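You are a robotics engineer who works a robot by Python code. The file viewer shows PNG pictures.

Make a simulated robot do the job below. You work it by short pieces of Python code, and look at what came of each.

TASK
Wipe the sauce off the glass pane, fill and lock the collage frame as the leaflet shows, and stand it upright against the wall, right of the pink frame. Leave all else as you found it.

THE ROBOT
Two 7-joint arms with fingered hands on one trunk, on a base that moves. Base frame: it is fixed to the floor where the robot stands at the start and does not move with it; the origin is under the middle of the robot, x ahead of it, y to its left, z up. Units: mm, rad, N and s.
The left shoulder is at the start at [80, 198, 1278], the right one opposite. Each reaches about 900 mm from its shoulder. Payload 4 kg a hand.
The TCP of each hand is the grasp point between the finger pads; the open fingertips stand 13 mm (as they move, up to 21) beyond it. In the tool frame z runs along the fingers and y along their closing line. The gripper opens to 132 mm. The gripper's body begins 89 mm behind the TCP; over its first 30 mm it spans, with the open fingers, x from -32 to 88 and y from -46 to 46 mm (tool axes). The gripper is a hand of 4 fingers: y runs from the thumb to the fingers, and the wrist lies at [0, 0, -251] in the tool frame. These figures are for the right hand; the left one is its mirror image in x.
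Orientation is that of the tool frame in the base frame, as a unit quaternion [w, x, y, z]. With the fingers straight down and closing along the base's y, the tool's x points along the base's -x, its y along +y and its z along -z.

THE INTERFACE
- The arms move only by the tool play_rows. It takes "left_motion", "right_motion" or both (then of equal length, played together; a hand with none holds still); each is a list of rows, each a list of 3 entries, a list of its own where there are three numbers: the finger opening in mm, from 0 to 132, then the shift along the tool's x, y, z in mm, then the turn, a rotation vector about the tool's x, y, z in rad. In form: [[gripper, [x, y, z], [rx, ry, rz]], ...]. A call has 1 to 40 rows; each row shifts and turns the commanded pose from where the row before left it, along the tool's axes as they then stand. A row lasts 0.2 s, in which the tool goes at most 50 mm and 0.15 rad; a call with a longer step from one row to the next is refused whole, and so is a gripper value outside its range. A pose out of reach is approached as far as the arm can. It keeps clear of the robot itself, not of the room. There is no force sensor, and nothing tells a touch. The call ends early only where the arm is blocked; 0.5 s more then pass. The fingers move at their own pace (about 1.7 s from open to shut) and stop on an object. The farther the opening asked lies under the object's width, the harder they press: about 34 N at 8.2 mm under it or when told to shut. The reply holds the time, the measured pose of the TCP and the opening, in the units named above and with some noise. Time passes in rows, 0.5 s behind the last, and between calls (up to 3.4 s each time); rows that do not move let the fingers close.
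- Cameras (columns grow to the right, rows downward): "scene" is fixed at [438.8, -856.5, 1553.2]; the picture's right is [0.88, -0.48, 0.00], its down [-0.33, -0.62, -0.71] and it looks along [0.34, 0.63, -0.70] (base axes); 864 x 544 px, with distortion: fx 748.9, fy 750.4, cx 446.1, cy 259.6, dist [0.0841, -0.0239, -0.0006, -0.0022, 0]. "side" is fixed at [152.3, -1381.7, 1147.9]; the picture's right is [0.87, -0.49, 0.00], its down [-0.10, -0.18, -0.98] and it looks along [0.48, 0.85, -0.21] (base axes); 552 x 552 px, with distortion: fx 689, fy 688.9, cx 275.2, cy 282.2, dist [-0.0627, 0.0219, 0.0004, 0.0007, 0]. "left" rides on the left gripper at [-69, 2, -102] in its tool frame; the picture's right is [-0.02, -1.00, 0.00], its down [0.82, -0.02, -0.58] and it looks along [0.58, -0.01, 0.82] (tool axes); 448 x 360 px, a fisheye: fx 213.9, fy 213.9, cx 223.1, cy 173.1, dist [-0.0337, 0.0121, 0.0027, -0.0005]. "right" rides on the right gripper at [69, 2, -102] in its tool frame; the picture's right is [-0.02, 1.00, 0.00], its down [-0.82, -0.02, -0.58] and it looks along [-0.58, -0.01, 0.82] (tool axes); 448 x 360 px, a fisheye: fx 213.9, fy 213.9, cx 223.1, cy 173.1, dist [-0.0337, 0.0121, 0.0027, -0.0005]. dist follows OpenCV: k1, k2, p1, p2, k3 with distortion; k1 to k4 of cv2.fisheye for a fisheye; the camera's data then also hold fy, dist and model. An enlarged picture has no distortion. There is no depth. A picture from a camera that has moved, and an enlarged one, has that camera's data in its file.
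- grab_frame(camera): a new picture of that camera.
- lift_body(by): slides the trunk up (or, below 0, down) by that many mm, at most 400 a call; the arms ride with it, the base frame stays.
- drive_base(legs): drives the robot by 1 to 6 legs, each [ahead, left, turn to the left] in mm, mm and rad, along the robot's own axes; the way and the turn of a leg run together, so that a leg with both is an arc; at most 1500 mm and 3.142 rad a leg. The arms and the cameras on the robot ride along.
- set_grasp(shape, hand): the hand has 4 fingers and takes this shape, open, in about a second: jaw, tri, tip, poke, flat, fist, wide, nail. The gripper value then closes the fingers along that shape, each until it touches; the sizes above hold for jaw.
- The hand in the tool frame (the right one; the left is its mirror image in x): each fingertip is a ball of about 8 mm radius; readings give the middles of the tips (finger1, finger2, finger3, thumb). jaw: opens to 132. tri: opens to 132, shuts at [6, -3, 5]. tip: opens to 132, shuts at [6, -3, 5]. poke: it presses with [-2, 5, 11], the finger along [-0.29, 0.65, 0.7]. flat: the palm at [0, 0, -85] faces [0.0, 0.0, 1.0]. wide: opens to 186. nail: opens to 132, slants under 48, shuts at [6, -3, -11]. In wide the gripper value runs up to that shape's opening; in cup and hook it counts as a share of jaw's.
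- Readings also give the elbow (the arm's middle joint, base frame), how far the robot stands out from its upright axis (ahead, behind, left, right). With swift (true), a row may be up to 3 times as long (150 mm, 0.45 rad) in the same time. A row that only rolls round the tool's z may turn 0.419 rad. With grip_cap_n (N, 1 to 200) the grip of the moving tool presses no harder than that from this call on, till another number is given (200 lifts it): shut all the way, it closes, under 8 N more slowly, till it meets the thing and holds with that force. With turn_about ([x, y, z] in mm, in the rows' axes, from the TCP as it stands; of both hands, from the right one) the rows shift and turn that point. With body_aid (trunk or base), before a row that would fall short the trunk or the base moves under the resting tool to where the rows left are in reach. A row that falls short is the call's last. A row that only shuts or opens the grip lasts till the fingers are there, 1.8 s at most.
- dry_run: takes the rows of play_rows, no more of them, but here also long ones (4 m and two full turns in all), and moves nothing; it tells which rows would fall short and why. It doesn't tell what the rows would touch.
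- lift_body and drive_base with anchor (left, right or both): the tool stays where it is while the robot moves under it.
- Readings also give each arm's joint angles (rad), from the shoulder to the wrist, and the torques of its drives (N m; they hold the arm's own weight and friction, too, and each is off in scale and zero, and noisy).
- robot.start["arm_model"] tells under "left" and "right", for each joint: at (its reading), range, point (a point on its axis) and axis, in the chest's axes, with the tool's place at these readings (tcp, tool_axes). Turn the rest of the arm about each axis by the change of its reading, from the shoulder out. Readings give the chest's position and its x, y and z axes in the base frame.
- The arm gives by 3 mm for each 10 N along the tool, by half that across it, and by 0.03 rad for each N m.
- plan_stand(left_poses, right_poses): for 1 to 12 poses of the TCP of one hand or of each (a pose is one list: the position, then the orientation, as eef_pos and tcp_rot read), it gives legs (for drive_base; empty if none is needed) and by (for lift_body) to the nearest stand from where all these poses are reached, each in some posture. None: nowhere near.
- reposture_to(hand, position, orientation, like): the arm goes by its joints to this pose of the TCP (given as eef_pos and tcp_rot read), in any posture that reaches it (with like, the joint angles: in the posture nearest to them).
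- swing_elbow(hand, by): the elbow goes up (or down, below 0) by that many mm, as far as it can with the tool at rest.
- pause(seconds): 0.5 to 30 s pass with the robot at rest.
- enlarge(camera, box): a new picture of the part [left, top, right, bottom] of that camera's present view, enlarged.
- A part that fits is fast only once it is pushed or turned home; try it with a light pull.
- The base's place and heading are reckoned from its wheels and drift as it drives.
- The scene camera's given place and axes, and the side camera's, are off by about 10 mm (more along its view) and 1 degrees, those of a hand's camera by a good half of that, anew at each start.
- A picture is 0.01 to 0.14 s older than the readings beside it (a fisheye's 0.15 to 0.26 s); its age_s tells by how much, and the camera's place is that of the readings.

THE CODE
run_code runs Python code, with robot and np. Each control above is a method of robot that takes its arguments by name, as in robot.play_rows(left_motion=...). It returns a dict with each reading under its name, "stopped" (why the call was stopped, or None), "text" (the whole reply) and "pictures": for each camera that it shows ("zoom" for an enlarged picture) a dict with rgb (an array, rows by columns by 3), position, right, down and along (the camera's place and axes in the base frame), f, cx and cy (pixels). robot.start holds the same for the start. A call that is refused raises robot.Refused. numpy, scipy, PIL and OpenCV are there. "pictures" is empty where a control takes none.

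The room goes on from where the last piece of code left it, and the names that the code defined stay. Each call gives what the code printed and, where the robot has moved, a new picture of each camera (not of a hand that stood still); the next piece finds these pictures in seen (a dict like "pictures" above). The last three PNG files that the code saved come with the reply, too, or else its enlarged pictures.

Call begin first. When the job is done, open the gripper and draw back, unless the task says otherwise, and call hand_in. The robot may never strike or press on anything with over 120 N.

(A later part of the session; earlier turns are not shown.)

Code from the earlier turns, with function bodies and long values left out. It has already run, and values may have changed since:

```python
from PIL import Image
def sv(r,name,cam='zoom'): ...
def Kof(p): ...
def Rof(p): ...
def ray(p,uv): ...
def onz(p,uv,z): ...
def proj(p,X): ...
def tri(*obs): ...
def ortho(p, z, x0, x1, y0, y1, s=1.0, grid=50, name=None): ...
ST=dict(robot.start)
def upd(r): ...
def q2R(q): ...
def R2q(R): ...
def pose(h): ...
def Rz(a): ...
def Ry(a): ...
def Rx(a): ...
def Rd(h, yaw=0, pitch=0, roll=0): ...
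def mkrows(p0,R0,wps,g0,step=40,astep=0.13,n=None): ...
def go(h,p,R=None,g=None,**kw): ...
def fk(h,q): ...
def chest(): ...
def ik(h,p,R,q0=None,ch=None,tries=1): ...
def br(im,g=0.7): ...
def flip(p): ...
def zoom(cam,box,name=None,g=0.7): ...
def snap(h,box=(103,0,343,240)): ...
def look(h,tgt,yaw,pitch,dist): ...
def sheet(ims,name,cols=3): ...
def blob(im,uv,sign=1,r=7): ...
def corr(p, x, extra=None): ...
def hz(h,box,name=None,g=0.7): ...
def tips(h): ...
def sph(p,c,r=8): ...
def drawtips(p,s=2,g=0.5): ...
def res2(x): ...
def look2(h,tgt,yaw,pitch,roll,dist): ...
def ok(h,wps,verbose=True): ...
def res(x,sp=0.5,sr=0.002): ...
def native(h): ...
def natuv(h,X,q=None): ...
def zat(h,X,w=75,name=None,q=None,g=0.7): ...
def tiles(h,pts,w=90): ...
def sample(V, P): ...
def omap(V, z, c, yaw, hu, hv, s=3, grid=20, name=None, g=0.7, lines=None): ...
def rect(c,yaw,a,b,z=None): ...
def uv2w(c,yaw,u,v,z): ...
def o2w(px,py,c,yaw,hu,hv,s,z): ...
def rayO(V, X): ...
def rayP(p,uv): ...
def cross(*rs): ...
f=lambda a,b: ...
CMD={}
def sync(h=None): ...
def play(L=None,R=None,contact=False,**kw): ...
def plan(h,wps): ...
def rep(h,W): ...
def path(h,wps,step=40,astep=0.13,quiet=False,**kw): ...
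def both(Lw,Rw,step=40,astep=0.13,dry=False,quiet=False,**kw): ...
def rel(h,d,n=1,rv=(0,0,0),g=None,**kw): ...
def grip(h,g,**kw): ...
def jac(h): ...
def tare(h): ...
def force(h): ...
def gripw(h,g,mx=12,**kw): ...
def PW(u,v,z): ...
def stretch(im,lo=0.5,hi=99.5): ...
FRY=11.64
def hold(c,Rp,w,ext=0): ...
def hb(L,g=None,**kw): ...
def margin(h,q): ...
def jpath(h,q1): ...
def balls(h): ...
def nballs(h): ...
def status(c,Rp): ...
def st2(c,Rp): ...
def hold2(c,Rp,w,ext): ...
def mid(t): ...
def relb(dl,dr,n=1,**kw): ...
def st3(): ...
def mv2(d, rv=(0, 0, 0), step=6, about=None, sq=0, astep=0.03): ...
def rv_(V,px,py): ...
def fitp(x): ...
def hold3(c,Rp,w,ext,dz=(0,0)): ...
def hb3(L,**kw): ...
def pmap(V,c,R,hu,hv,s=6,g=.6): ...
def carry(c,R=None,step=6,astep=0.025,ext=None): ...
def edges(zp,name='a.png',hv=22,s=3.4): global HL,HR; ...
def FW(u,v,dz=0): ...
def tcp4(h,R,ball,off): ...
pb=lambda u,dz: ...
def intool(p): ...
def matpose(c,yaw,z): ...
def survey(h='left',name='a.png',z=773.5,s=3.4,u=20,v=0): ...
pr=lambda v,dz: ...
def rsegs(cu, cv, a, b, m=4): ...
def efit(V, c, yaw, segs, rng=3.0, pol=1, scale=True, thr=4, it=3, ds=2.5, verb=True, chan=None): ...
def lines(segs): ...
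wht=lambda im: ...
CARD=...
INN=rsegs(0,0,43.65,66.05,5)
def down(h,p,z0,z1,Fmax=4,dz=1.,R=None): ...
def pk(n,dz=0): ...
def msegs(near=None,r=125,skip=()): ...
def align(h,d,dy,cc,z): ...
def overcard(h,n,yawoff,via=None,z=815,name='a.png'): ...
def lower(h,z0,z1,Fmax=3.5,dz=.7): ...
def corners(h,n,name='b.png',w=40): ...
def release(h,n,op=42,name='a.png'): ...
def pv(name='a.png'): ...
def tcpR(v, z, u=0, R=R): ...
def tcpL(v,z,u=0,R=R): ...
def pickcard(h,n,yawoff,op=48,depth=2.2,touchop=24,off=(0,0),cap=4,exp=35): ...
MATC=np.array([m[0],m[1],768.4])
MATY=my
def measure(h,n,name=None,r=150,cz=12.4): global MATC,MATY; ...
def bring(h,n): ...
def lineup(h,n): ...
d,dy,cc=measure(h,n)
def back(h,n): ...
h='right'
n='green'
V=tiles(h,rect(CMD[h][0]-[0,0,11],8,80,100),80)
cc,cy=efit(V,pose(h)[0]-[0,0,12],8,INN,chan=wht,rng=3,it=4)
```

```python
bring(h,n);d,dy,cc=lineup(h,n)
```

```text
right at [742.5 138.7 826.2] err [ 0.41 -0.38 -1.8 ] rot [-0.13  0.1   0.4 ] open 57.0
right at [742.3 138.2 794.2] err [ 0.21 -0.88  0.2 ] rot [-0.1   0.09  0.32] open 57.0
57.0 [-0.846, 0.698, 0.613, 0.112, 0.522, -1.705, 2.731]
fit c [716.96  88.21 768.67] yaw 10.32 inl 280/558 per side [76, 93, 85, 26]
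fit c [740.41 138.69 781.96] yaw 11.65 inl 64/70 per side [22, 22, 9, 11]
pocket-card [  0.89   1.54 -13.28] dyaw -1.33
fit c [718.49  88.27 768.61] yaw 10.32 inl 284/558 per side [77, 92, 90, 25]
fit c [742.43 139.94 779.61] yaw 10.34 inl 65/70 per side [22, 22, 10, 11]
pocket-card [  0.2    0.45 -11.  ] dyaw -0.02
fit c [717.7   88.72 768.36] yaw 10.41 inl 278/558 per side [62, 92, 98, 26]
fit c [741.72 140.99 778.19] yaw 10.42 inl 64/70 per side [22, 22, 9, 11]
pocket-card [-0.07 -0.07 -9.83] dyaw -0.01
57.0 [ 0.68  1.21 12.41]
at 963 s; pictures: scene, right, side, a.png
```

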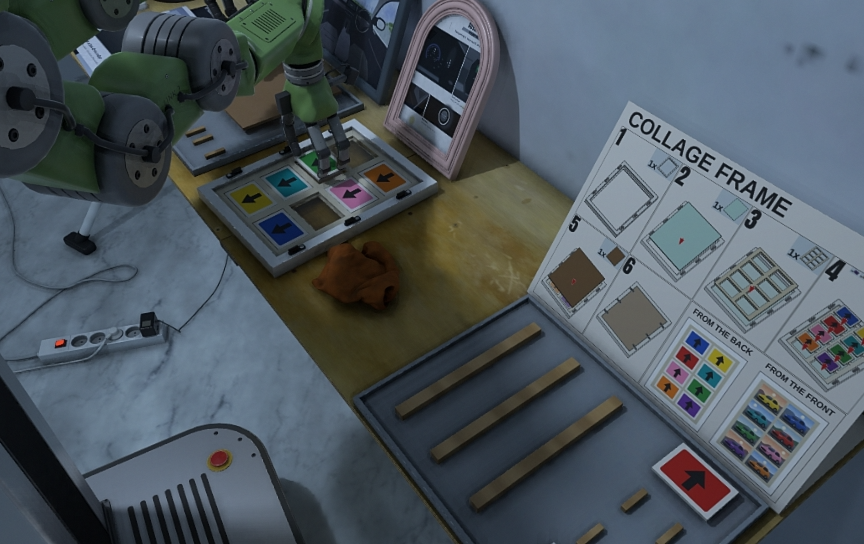

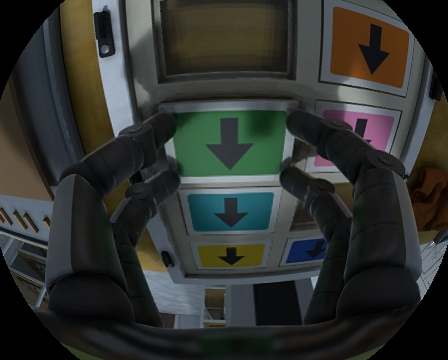

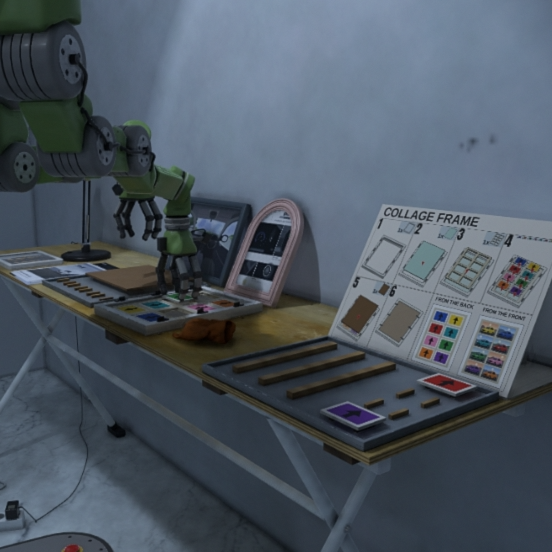

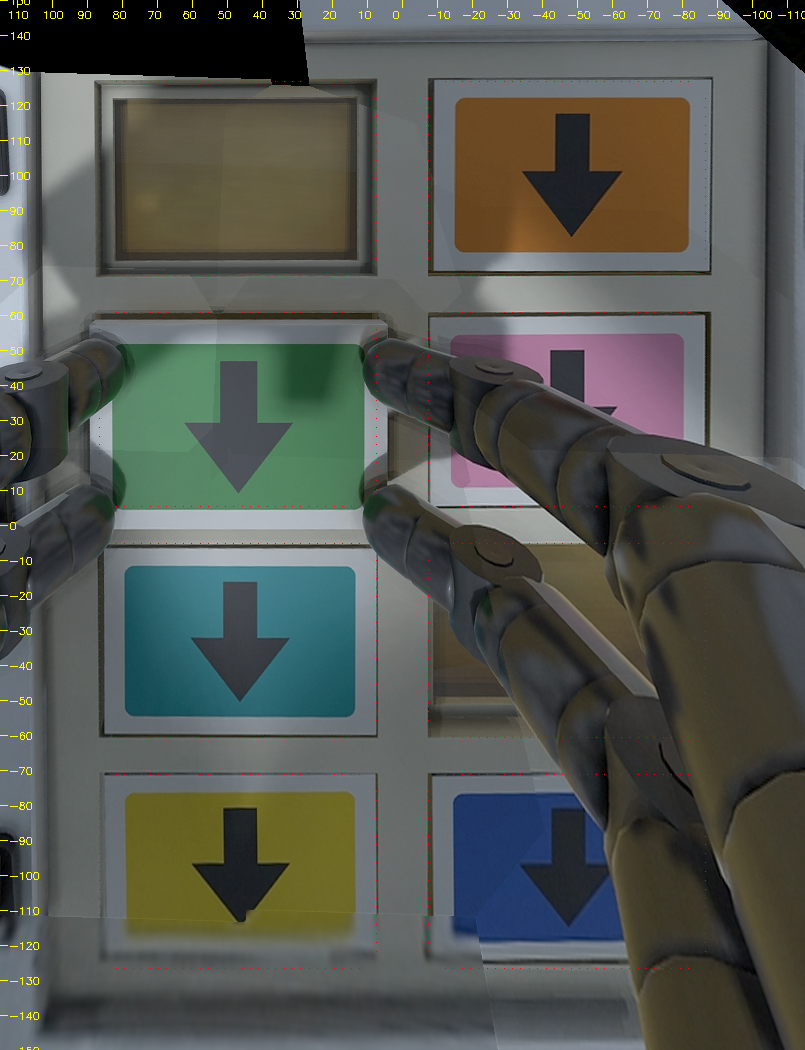

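```python
align(h,d+Rz(MATY)@[-.3,0,0],dy*.6,cc,788)
lower(h,787.5,779)
d,dy,cc=measure(h,n);corners(h,n)
```

```text
[(786.8, 0.2), (786.1, 0.2), (785.4, 0.2), (784.7, 0.2), (784.0, 0.0), (783.3, 0.0), (782.6, -0.4), (781.9, 0.1), (781.2, 1.2), (780.5, 3.1), (779.8, 2.8), (779.1, 5.3)] contact 780.8
fit c [718.77  88.2  768.9 ] yaw 10.36 inl 295/558 per side [51, 92, 99, 53]
fit c [742.87 140.86 769.62] yaw 10.46 inl 64/70 per side [22, 22, 9, 11]
pocket-card [-0.17 -0.47 -0.72] dyaw -0.11
at 970 s; pictures: scene, right, side, b.png
```

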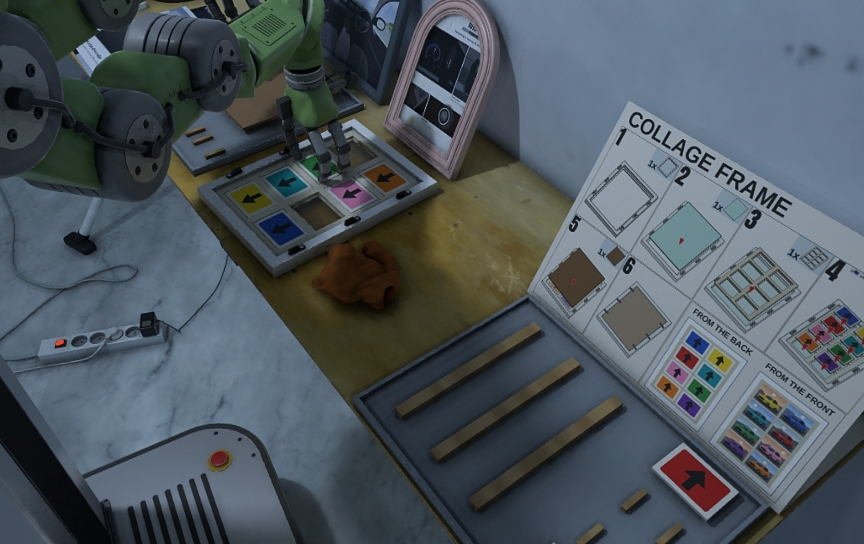

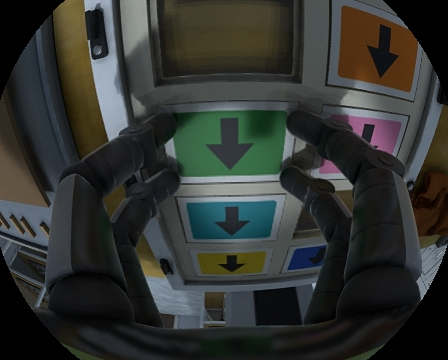

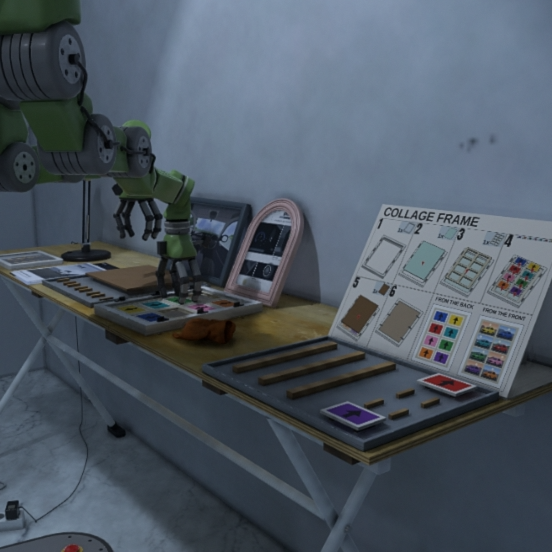

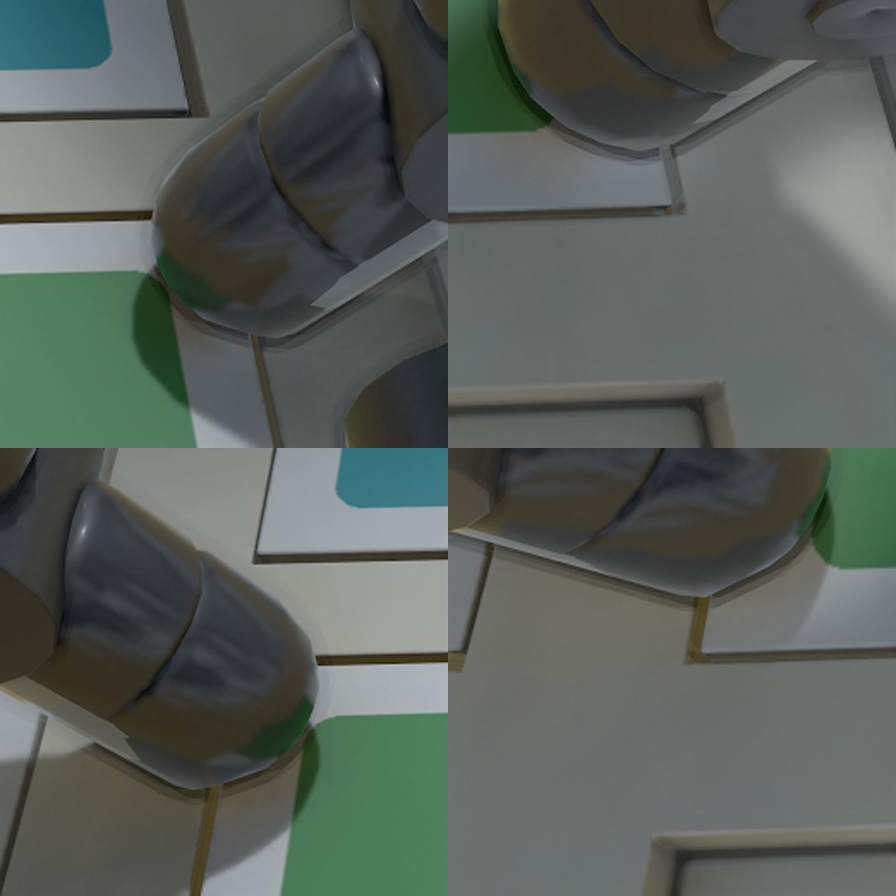

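```python
rel(h,[0,0,.7],contact=True,quiet=True)
V=release('right','green',op=66,name='b.png')
rel('left',[0,0,70],n=3)
path(h,[((770,-20,915),Rd(h,-140),80)])
r=upd(robot.lift_body(by=-70));sync();print(chest()[0],pose('right')[0],pose('left')[0],ST['right_elbow'] if 'right_elbow' in ST else '')
n='red';c,y=CARD[n];t=pk(n)
print(ok(h,back(h,n)+[((c[0]-20,c[1],840),Rd(h,y)),((c[0],c[1],815),None),((c[0],c[1],780),None),((c[0],c[1],828),None)]))
```

```text
right grip [66.7, 66.6] t 973.1
right grip [87.5, 87.5] t 976.5
right at [768.9 -20.3 915.2] err [-1.1 -0.3  0.2] rot [ 0.    0.   -0.48] open 79.2
[ 281.8  -96.2 1199.7] [768.6 -20.7 845.3] [730.9 399.9 900.4] [511.8, -191.1, 1082.8]
True
at 981 s; pictures: scene, right, side, b.png
```

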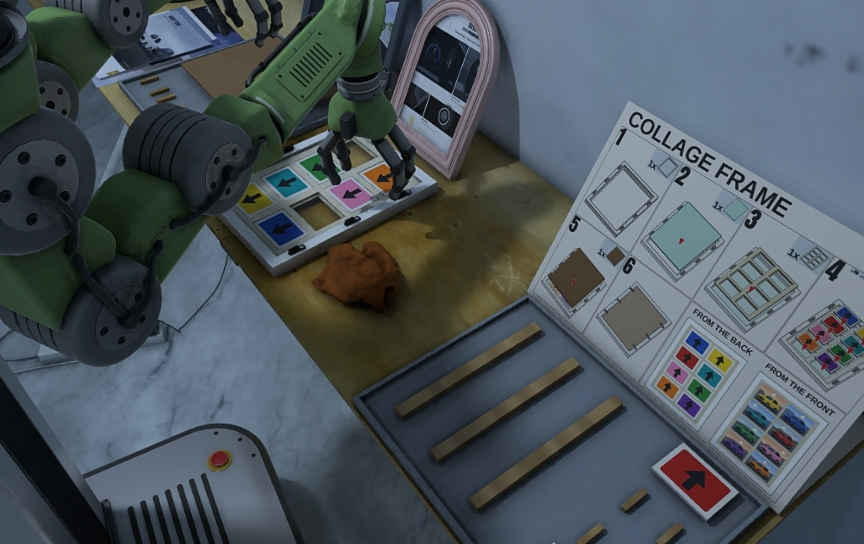

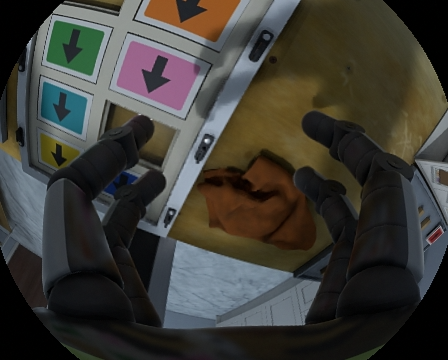

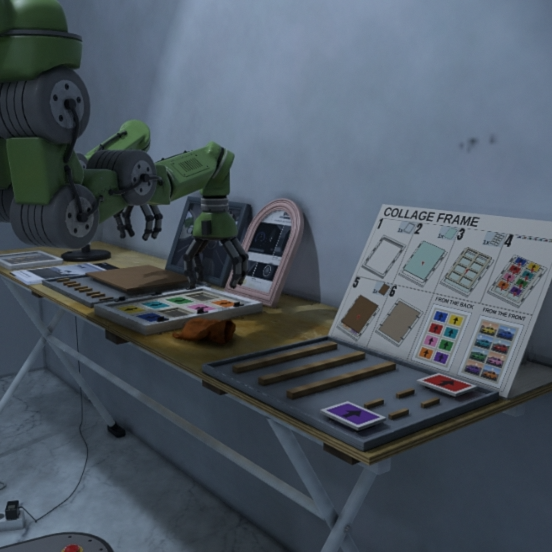

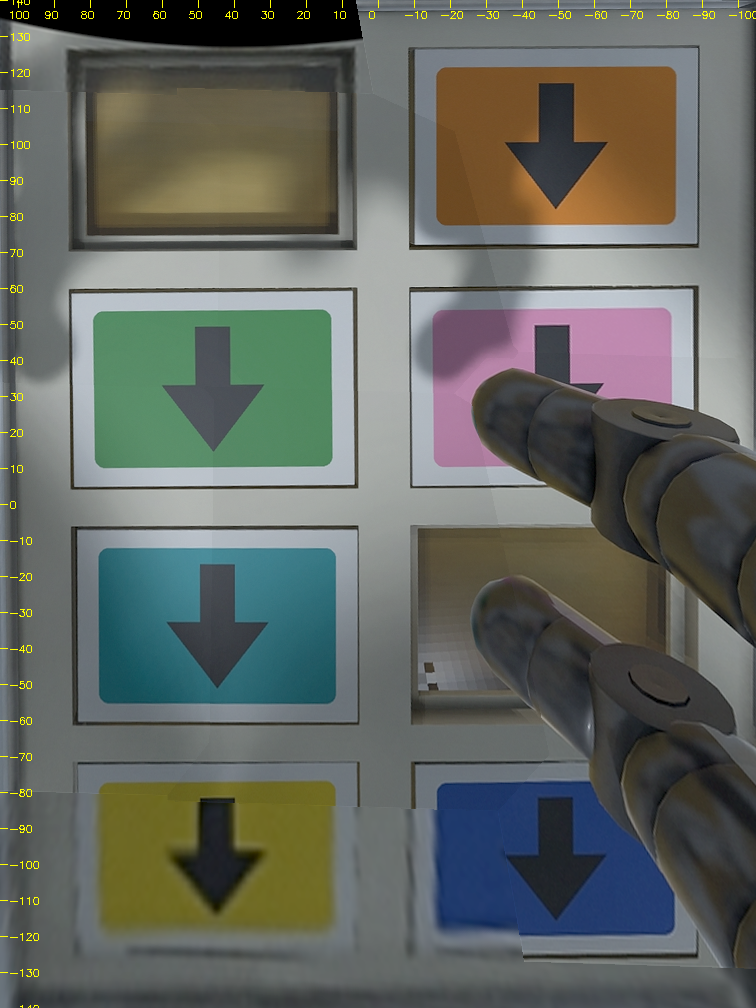

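```python
h='right';n='red';c,y=CARD[n]
overcard(h,n,0,via=back(h,n)+[((c[0]-50,c[1]-7,845),Rd(h,y),60)],name='a.png')
print(ST['right_joint angles'])
Image.fromarray(br(zoom('side',(340,200,552,420))['rgb'],.7)).save('b.png')
```

```text
right at [ 904.7 -608.1  814.7] err [ 5.07  2.9  -0.3 ] rot [0.11 0.01 0.59] open 60.1
fit c [ 899.2  -612.54  771.14] yaw 8.15 inl 70/70 per side [22, 22, 13, 13]
[0.525, 1.101, 0.175, 0.332, 0.646, -1.962, -1.604]
at 988 s; pictures: scene, right, side, a.png, b.png
```

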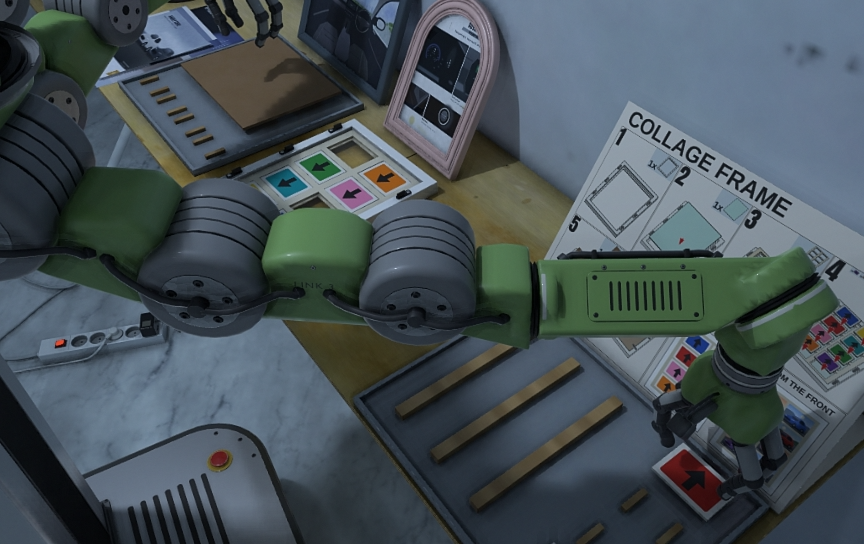

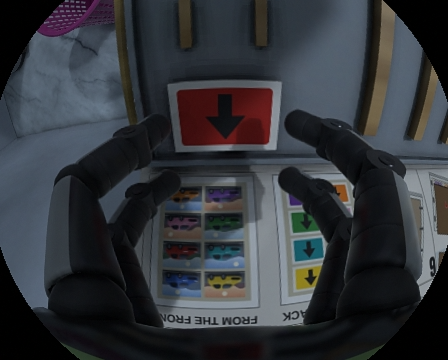

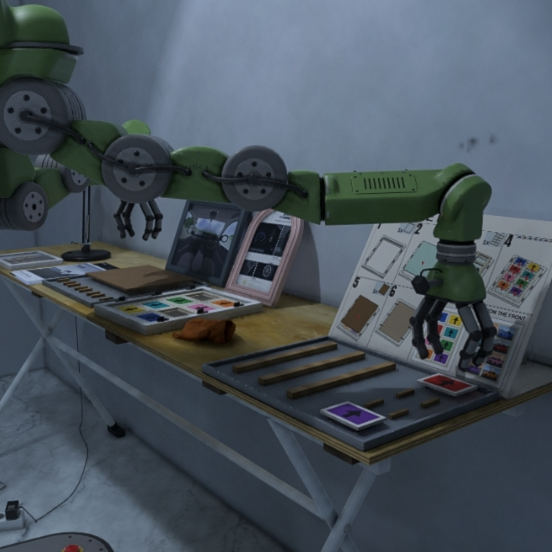

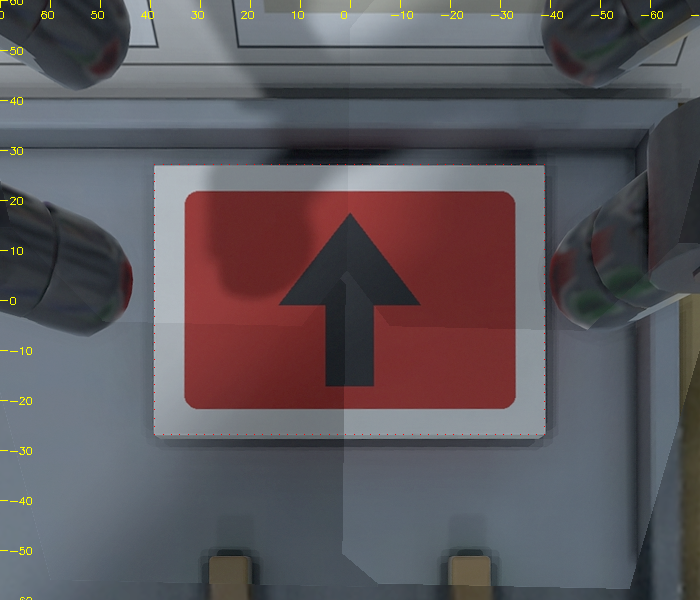

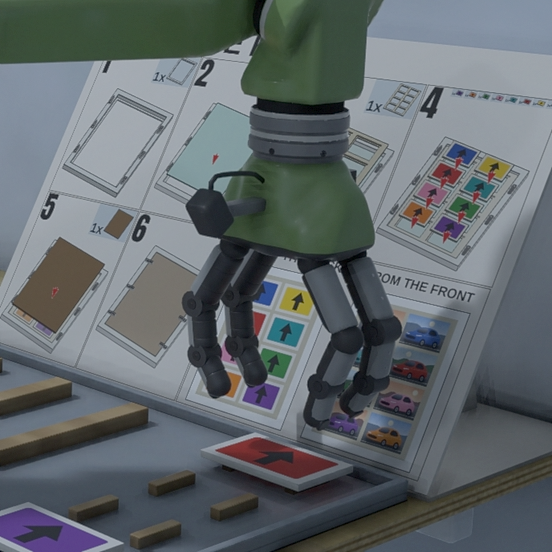

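```python
upd(robot.pause(seconds=.5));print(pose(h)[0],CMD[h][0]);sync()
c,y=CARD[n]
for z in (808,804,802): go(h,(c[0],c[1],z),Rd(h,y),step=4)
print(ST['right_joint angles'])
```

```text
[ 904.5 -608.2  814.4] [ 902.17 -609.55  814.85]
right at [ 898.7 -612.6  806.9] err [-0.5  -0.06 -1.1 ] rot [ 0.02 -0.23 -0.13] open 60.1
right at [ 899.3 -614.3  804.2] err [ 0.1  -1.76  0.2 ] rot [ 0.02 -0.23 -0.02] open 60.1
right at [ 899.1 -612.9  802.9] err [-0.1  -0.36  0.9 ] rot [-0.35  0.09 -0.13] open 60.1
[0.532, 1.061, 0.188, 0.353, 0.628, -1.946, -1.611]
at 990 s; pictures: scene, right, side
```

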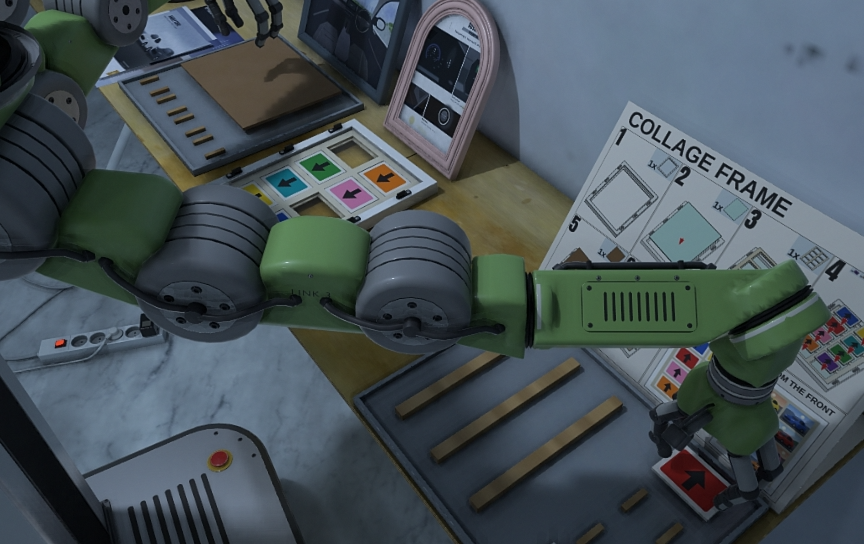

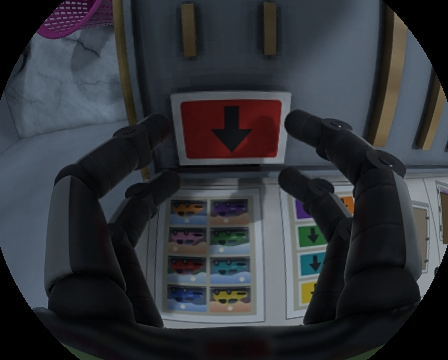

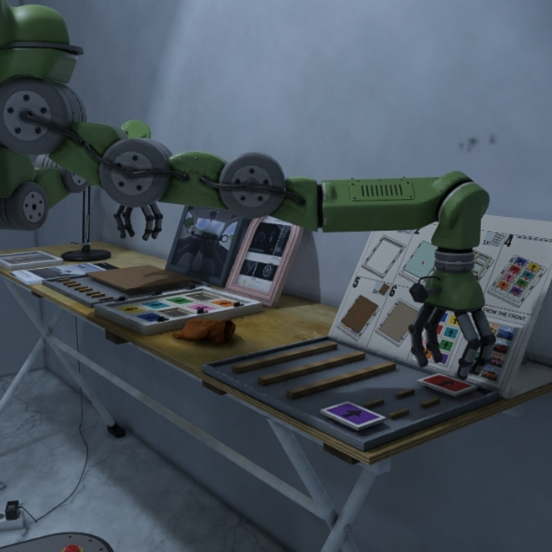

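```python
zc=pickcard(h,n,0,op=72,touchop=36,depth=2.2,cap=5,exp=59)
V=tiles(h,rect(CMD[h][0]-[0,0,11],8,80,100),80)
cc,cy=efit(V,pose(h)[0]-[0,0,12],8,INN,chan=wht,rng=3,it=4);print(pose(h)[0]-cc)
zat(h,CMD[h][0]-[0,0,11],170,'a.png');None
```

```text
right grip [36.1, 34.9, 34.9] t 992.3
right down [(786.0, -0.1), (785.0, 0.6), (784.0, 0.8), (783.0, 1.6), (782.0, 2.9), (781.0, 4.5)] contact at 782.4
right grip [70.9, 71.2, 71.2] t 1000.2
F [0.29 0.11 0.15]
right grip [56.5, 57.0, 57.0] t 1002.8
F [ 1.11 -0.68  3.56]
[[17.8, 37.4, 4.6], [-17.4, 38.0, 4.8], [-18.3, -38.5, 6.6], [18.0, -34.2, 4.4]]
opening 56.8
fit c [ 897.65 -614.38  796.71] yaw 8.17 inl 66/70 per side [22, 22, 13, 9]
[ 0.75  1.38 11.59]
at 1005 s; pictures: scene, right, side, a.png
```

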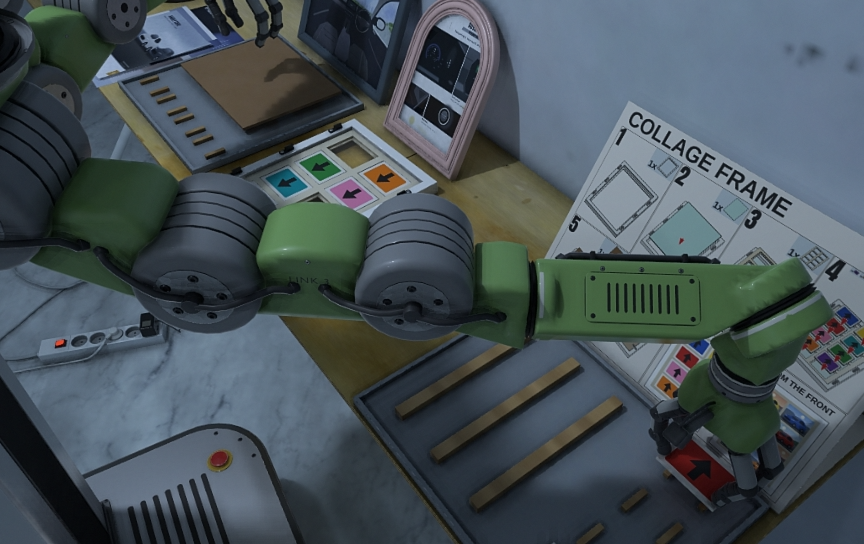

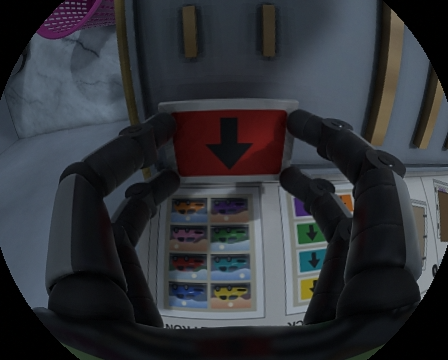

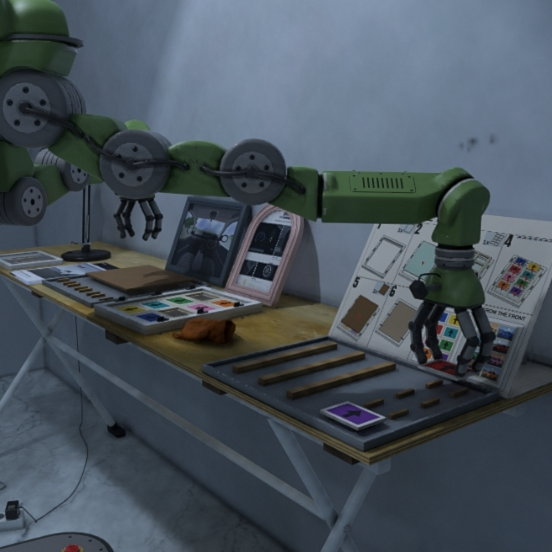

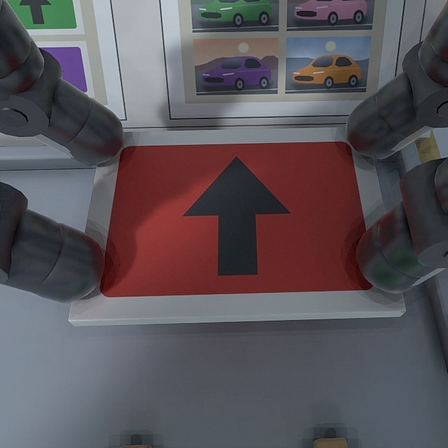

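```python
bring(h,n);d,dy,cc=lineup(h,n)
```

```text
right at [695.2  35.9 828.5] err [ 0.44 -0.14  0.5 ] rot [-0.02  0.23 -0.03] open 56.4
right at [696.1  35.5 794.7] err [ 1.34 -0.54  0.7 ] rot [-0.05  0.2   0.11] open 56.4
56.4 [-0.775, -0.047, 1.548, 0.23, 0.75, -2.152, 2.911]
fit c [718.25  86.05 768.69] yaw 10.95 inl 308/558 per side [105, 82, 72, 49]
fit c [695.64  33.14 782.99] yaw 10.42 inl 65/70 per side [22, 22, 9, 12]
pocket-card [ -0.76   0.66 -14.3 ] dyaw 0.53
fit c [718.44  88.96 768.92] yaw 10.86 inl 299/558 per side [98, 78, 77, 46]
fit c [694.42  36.92 780.46] yaw 10.33 inl 65/70 per side [22, 22, 9, 12]
pocket-card [  0.39  -0.41 -11.54] dyaw 0.52
fit c [718.57  87.19 769.76] yaw 10.80 inl 294/558 per side [90, 85, 73, 46]
fit c [695.33  34.24 780.48] yaw 10.97 inl 65/70 per side [22, 22, 9, 12]
pocket-card [ -0.26   0.66 -10.72] dyaw -0.17
56.4 [-1.73  0.46 10.62]
at 1019 s; pictures: scene, right, side, a.png
```

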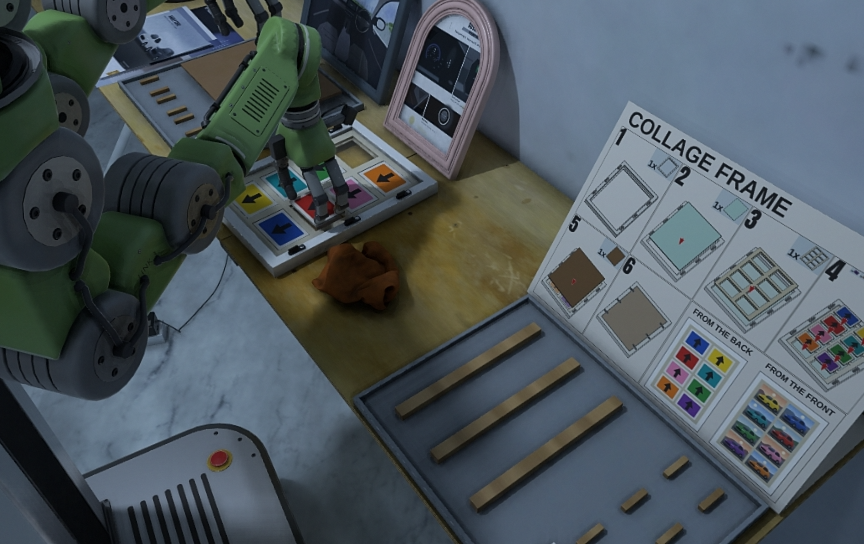

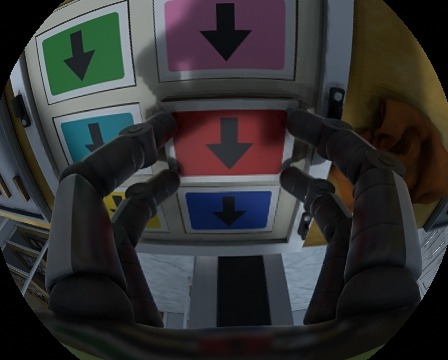

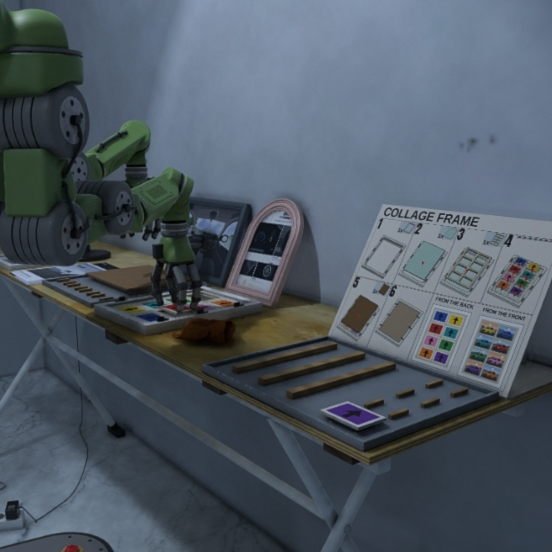

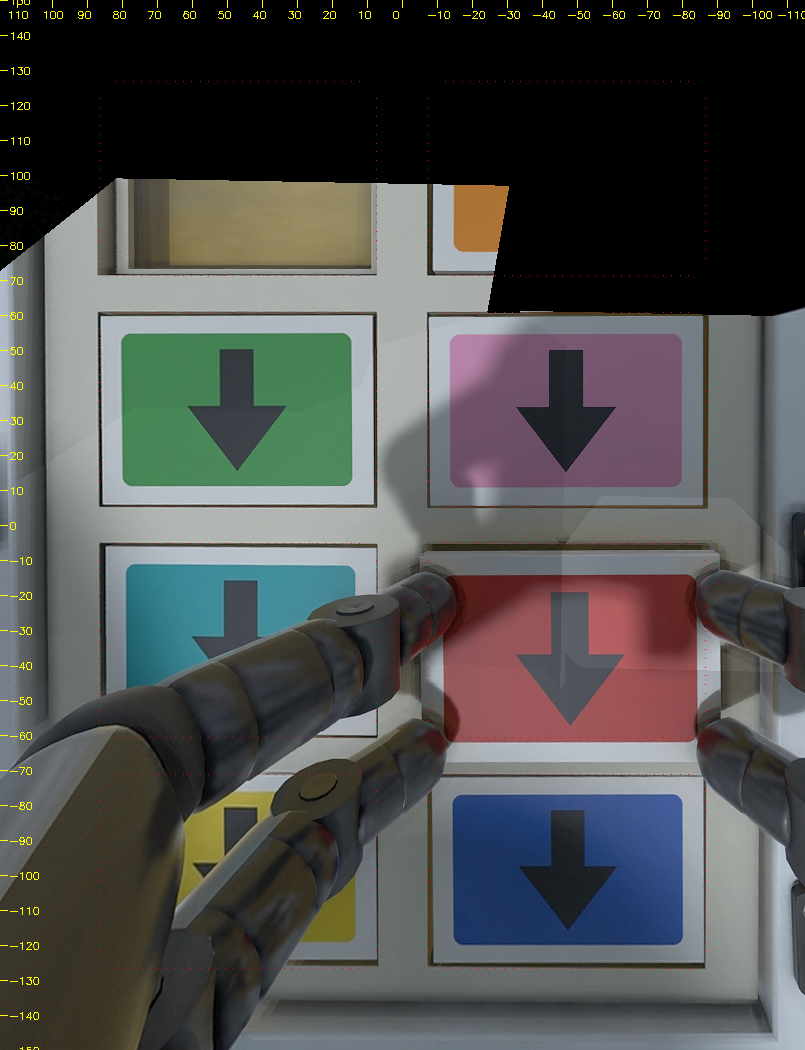

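```python
align(h,d*.7,dy*.6,cc,787.5)
d,dy,cc=measure(h,n)
align(h,d*.7+Rz(MATY)@[-.3,0,0],dy*.6,cc,786.8)
lower(h,786.3,778)
d,dy,cc=measure(h,n);corners(h,n)
```

```text
fit c [717.7   88.22 769.91] yaw 10.87 inl 285/558 per side [90, 78, 72, 45]
fit c [694.04  35.68 777.89] yaw 11.10 inl 66/70 per side [22, 22, 10, 12]
pocket-card [ 0.14  0.14 -7.97] dyaw -0.23
[(785.6, -0.5), (784.9, 0.5), (784.2, -0.3), (783.5, -0.1), (782.8, -0.5), (782.1, -0.5), (781.4, 0.1), (780.7, 0.2), (780.0, -0.5), (779.3, 1.8), (778.6, 1.9)] contact 779.2
fit c [718.22  88.18 769.28] yaw 10.87 inl 257/558 per side [87, 59, 68, 43]
fit c [694.64  35.58 769.49] yaw 10.96 inl 65/70 per side [22, 22, 9, 12]
pocket-card [ 0.08  0.21 -0.21] dyaw -0.09
at 1026 s; pictures: scene, right, side, b.png
```

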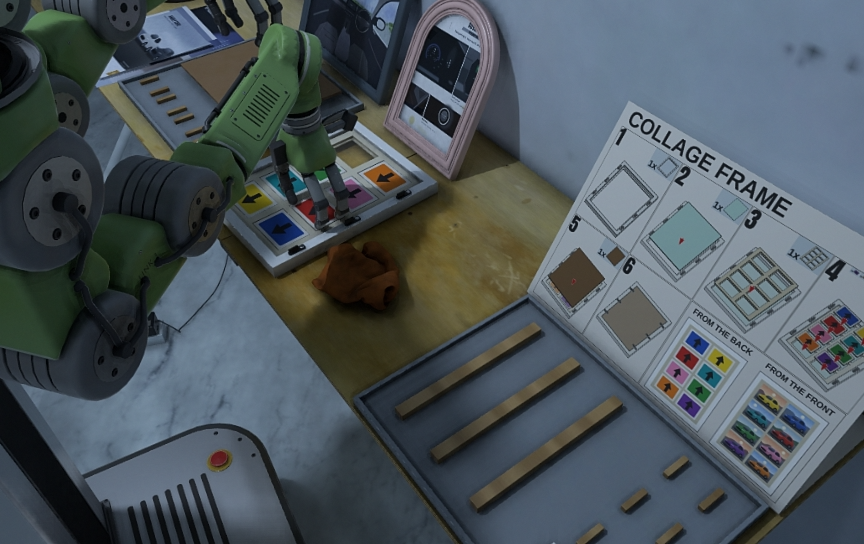

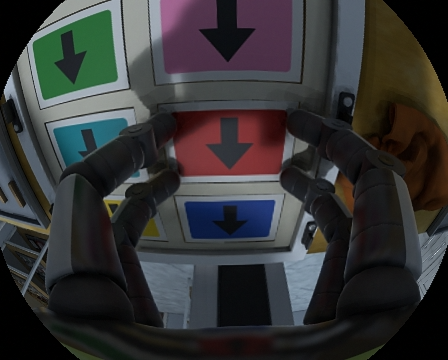

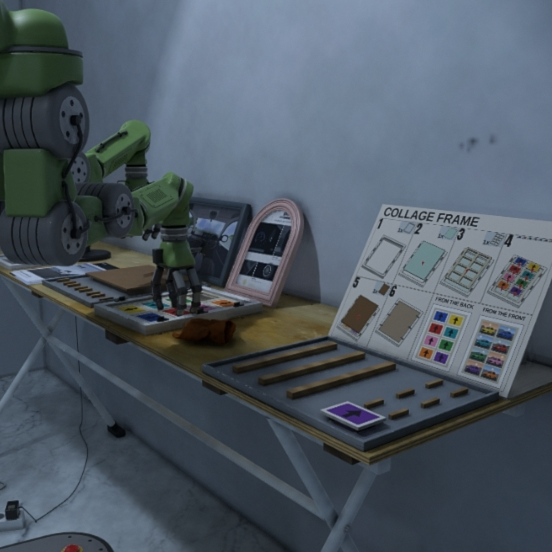

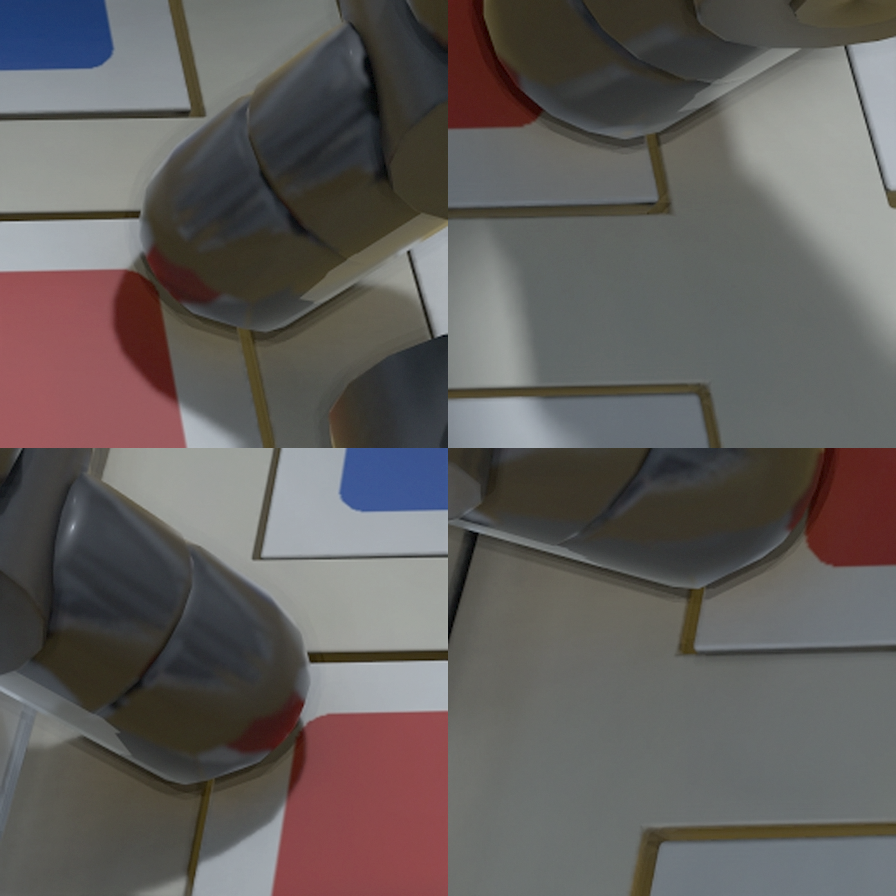

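```python
V=release('right','red',op=66,name='b.png')
h='right';n='purple'
overcard(h,n,0,via=back(h,n),name='c.png')
zc=pickcard(h,n,0,op=72,touchop=36,depth=2.2,cap=5,exp=59)
V=tiles(h,rect(CMD[h][0]-[0,0,11],8,80,100),80)
cc,cy=efit(V,pose(h)[0]-[0,0,12],8,INN,chan=wht,rng=3,it=4);print(pose(h)[0]-cc)
zat(h,CMD[h][0]-[0,0,11],170,'a.png')
t=pk(n);p=CMD[h][0];y=CARD[n][1]
W=[((p[0],p[1],828),None,0),((790,-420,830),Rd(h,y-60),0),((780,-200,832),Rd(h,y-120),0),((t[0],t[1],828),Rd(h,MATY-180),0),((t[0],t[1],778),None,0)]
print(ok(h,W))
```

```text
right grip [67.3, 67.3] t 1028.3
right grip [88.9, 89.2, 89.2] t 1032.0
right at [ 694.8 -638.2  815.5] err [-1.09 -0.17  0.5 ] rot [ 0.11  0.12 -0.02] open 60.2
fit c [ 698.04 -638.55  771.82] yaw 7.96 inl 70/70 per side [22, 22, 13, 13]
right grip [35.0, 35.0] t 1041.0
right down [(786.0, 0.3), (785.0, -0.6), (784.0, 0.0), (783.0, 2.3), (782.0, 1.1), (781.0, 4.5)] contact at 782.4
right grip [71.2, 71.4] t 1048.6
F [-0.28  0.24  0.84]
right grip [63.7, 58.3, 58.3] t 1051.3
F [-0.15  0.88  3.35]
[[18.7, 38.1, 5.2], [-17.4, 38.0, 4.7], [-18.5, -39.1, 4.9], [17.5, -35.3, 4.8]]
opening 56.3
fit c [ 697.01 -636.23  795.48] yaw 8.46 inl 50/70 per side [21, 21, 8, 0]
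[ 2.09 -2.07 13.12]
right hand would fall short: row 30 (row 30: the arm is stretched; short by 25.0 mm and 0.0 rad; the last pose is in reach with the trunk moved by -50.0 mm; with body_aid the robot looks for a place from which the rows are in reach)
False
at 1054 s; pictures: scene, right, side, b.png, c.png, a.png
```

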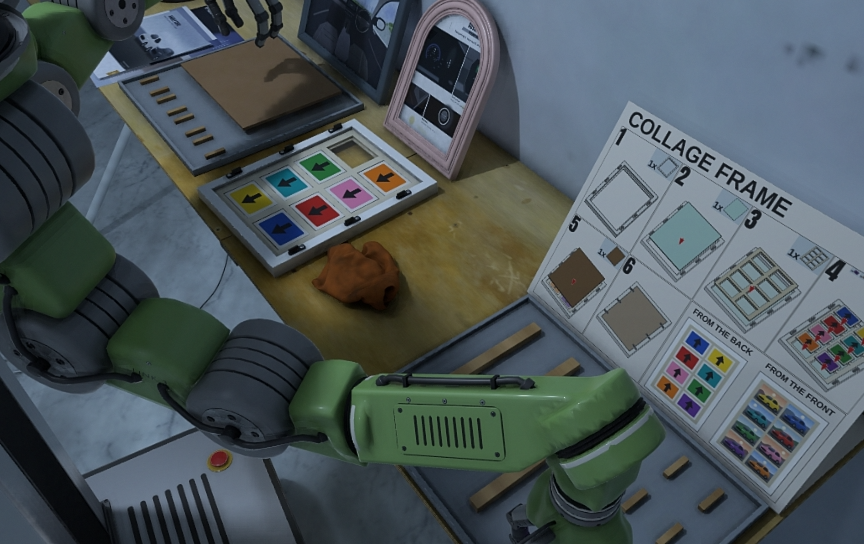

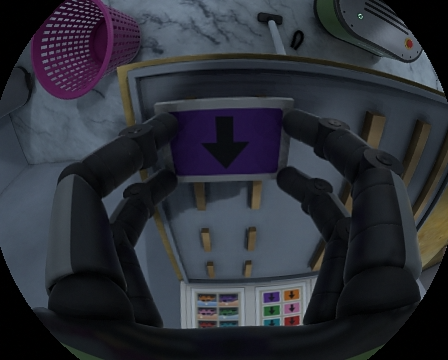

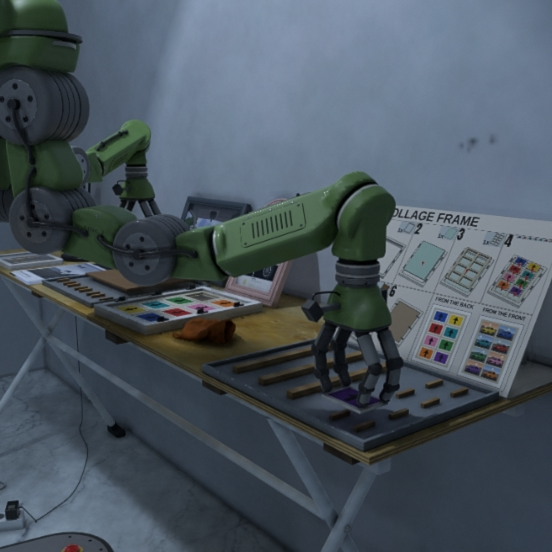

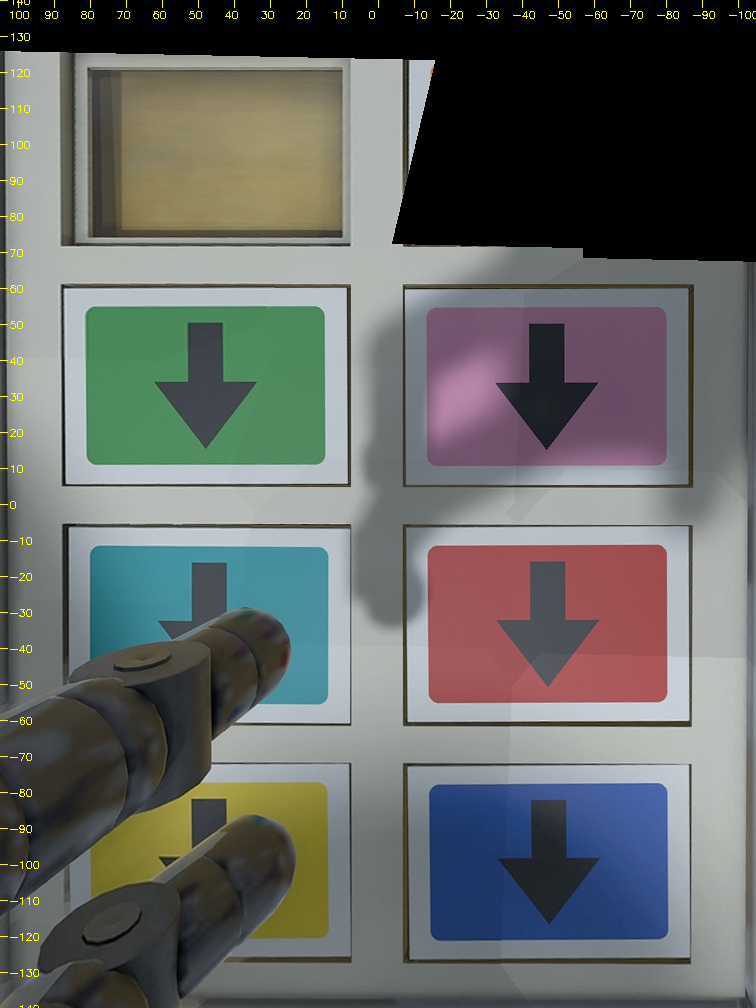

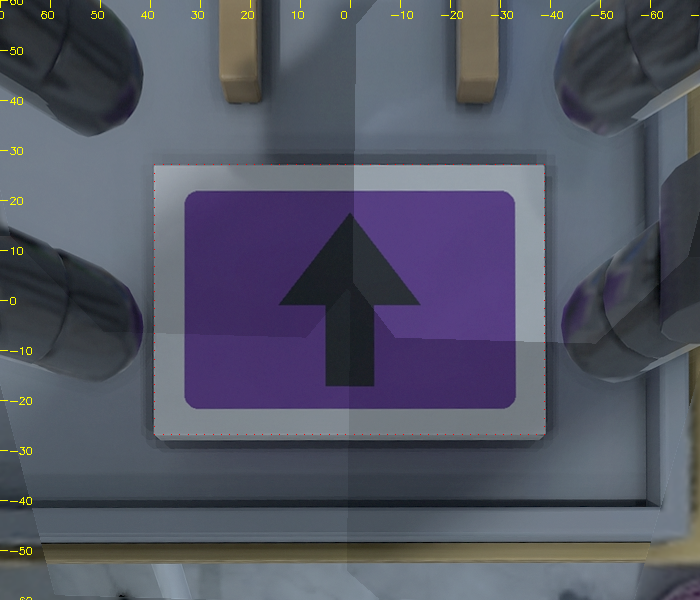

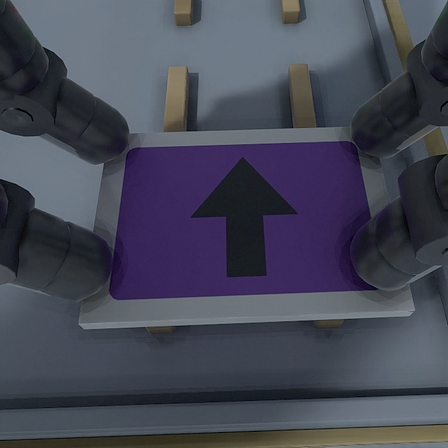

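```python
path(h,W[:3],step=18,astep=.1)
r=upd(robot.drive_base(legs=[[0,130,0]]));sync();print(r['stopped'],ST[h+'_opening'],pose('left')[0],pose('right')[0],chest()[0])
t=pk('green')
W=[((t[0],t[1],828),Rd(h,MATY-180),0)];assert ok(h,W);path(h,W,step=18,astep=.1)
upd(robot.pause(seconds=.5))
V=tiles(h,rect(MATC,FRY,290,220),110)
m,my=efit(V,MATC,MATY,msegs(),rng=5,it=4)
omap(V,m[2],m,my,160,125,3.2,10,'a.png',lines=lines(msegs()));None
```

```text
right at [ 780.2 -201.   833.3] err [ 0.2 -1.   1.3] rot [-0.03 -0.16 -0.14] open 56.2
None 56.2 [731.1 531.  901. ] [780.3 -68.8 833.5] [ 282.3   35.6 1178.1]
right at [742.2 141.  827. ] err [ 0.44  0.44 -1.  ] rot [0.1  0.12 0.04] open 56.2
fit c [718.04  88.45 767.09] yaw 10.51 inl 303/720 per side [99, 108, 69, 27]
at 1068 s; pictures: scene, right, left, side, a.png
```

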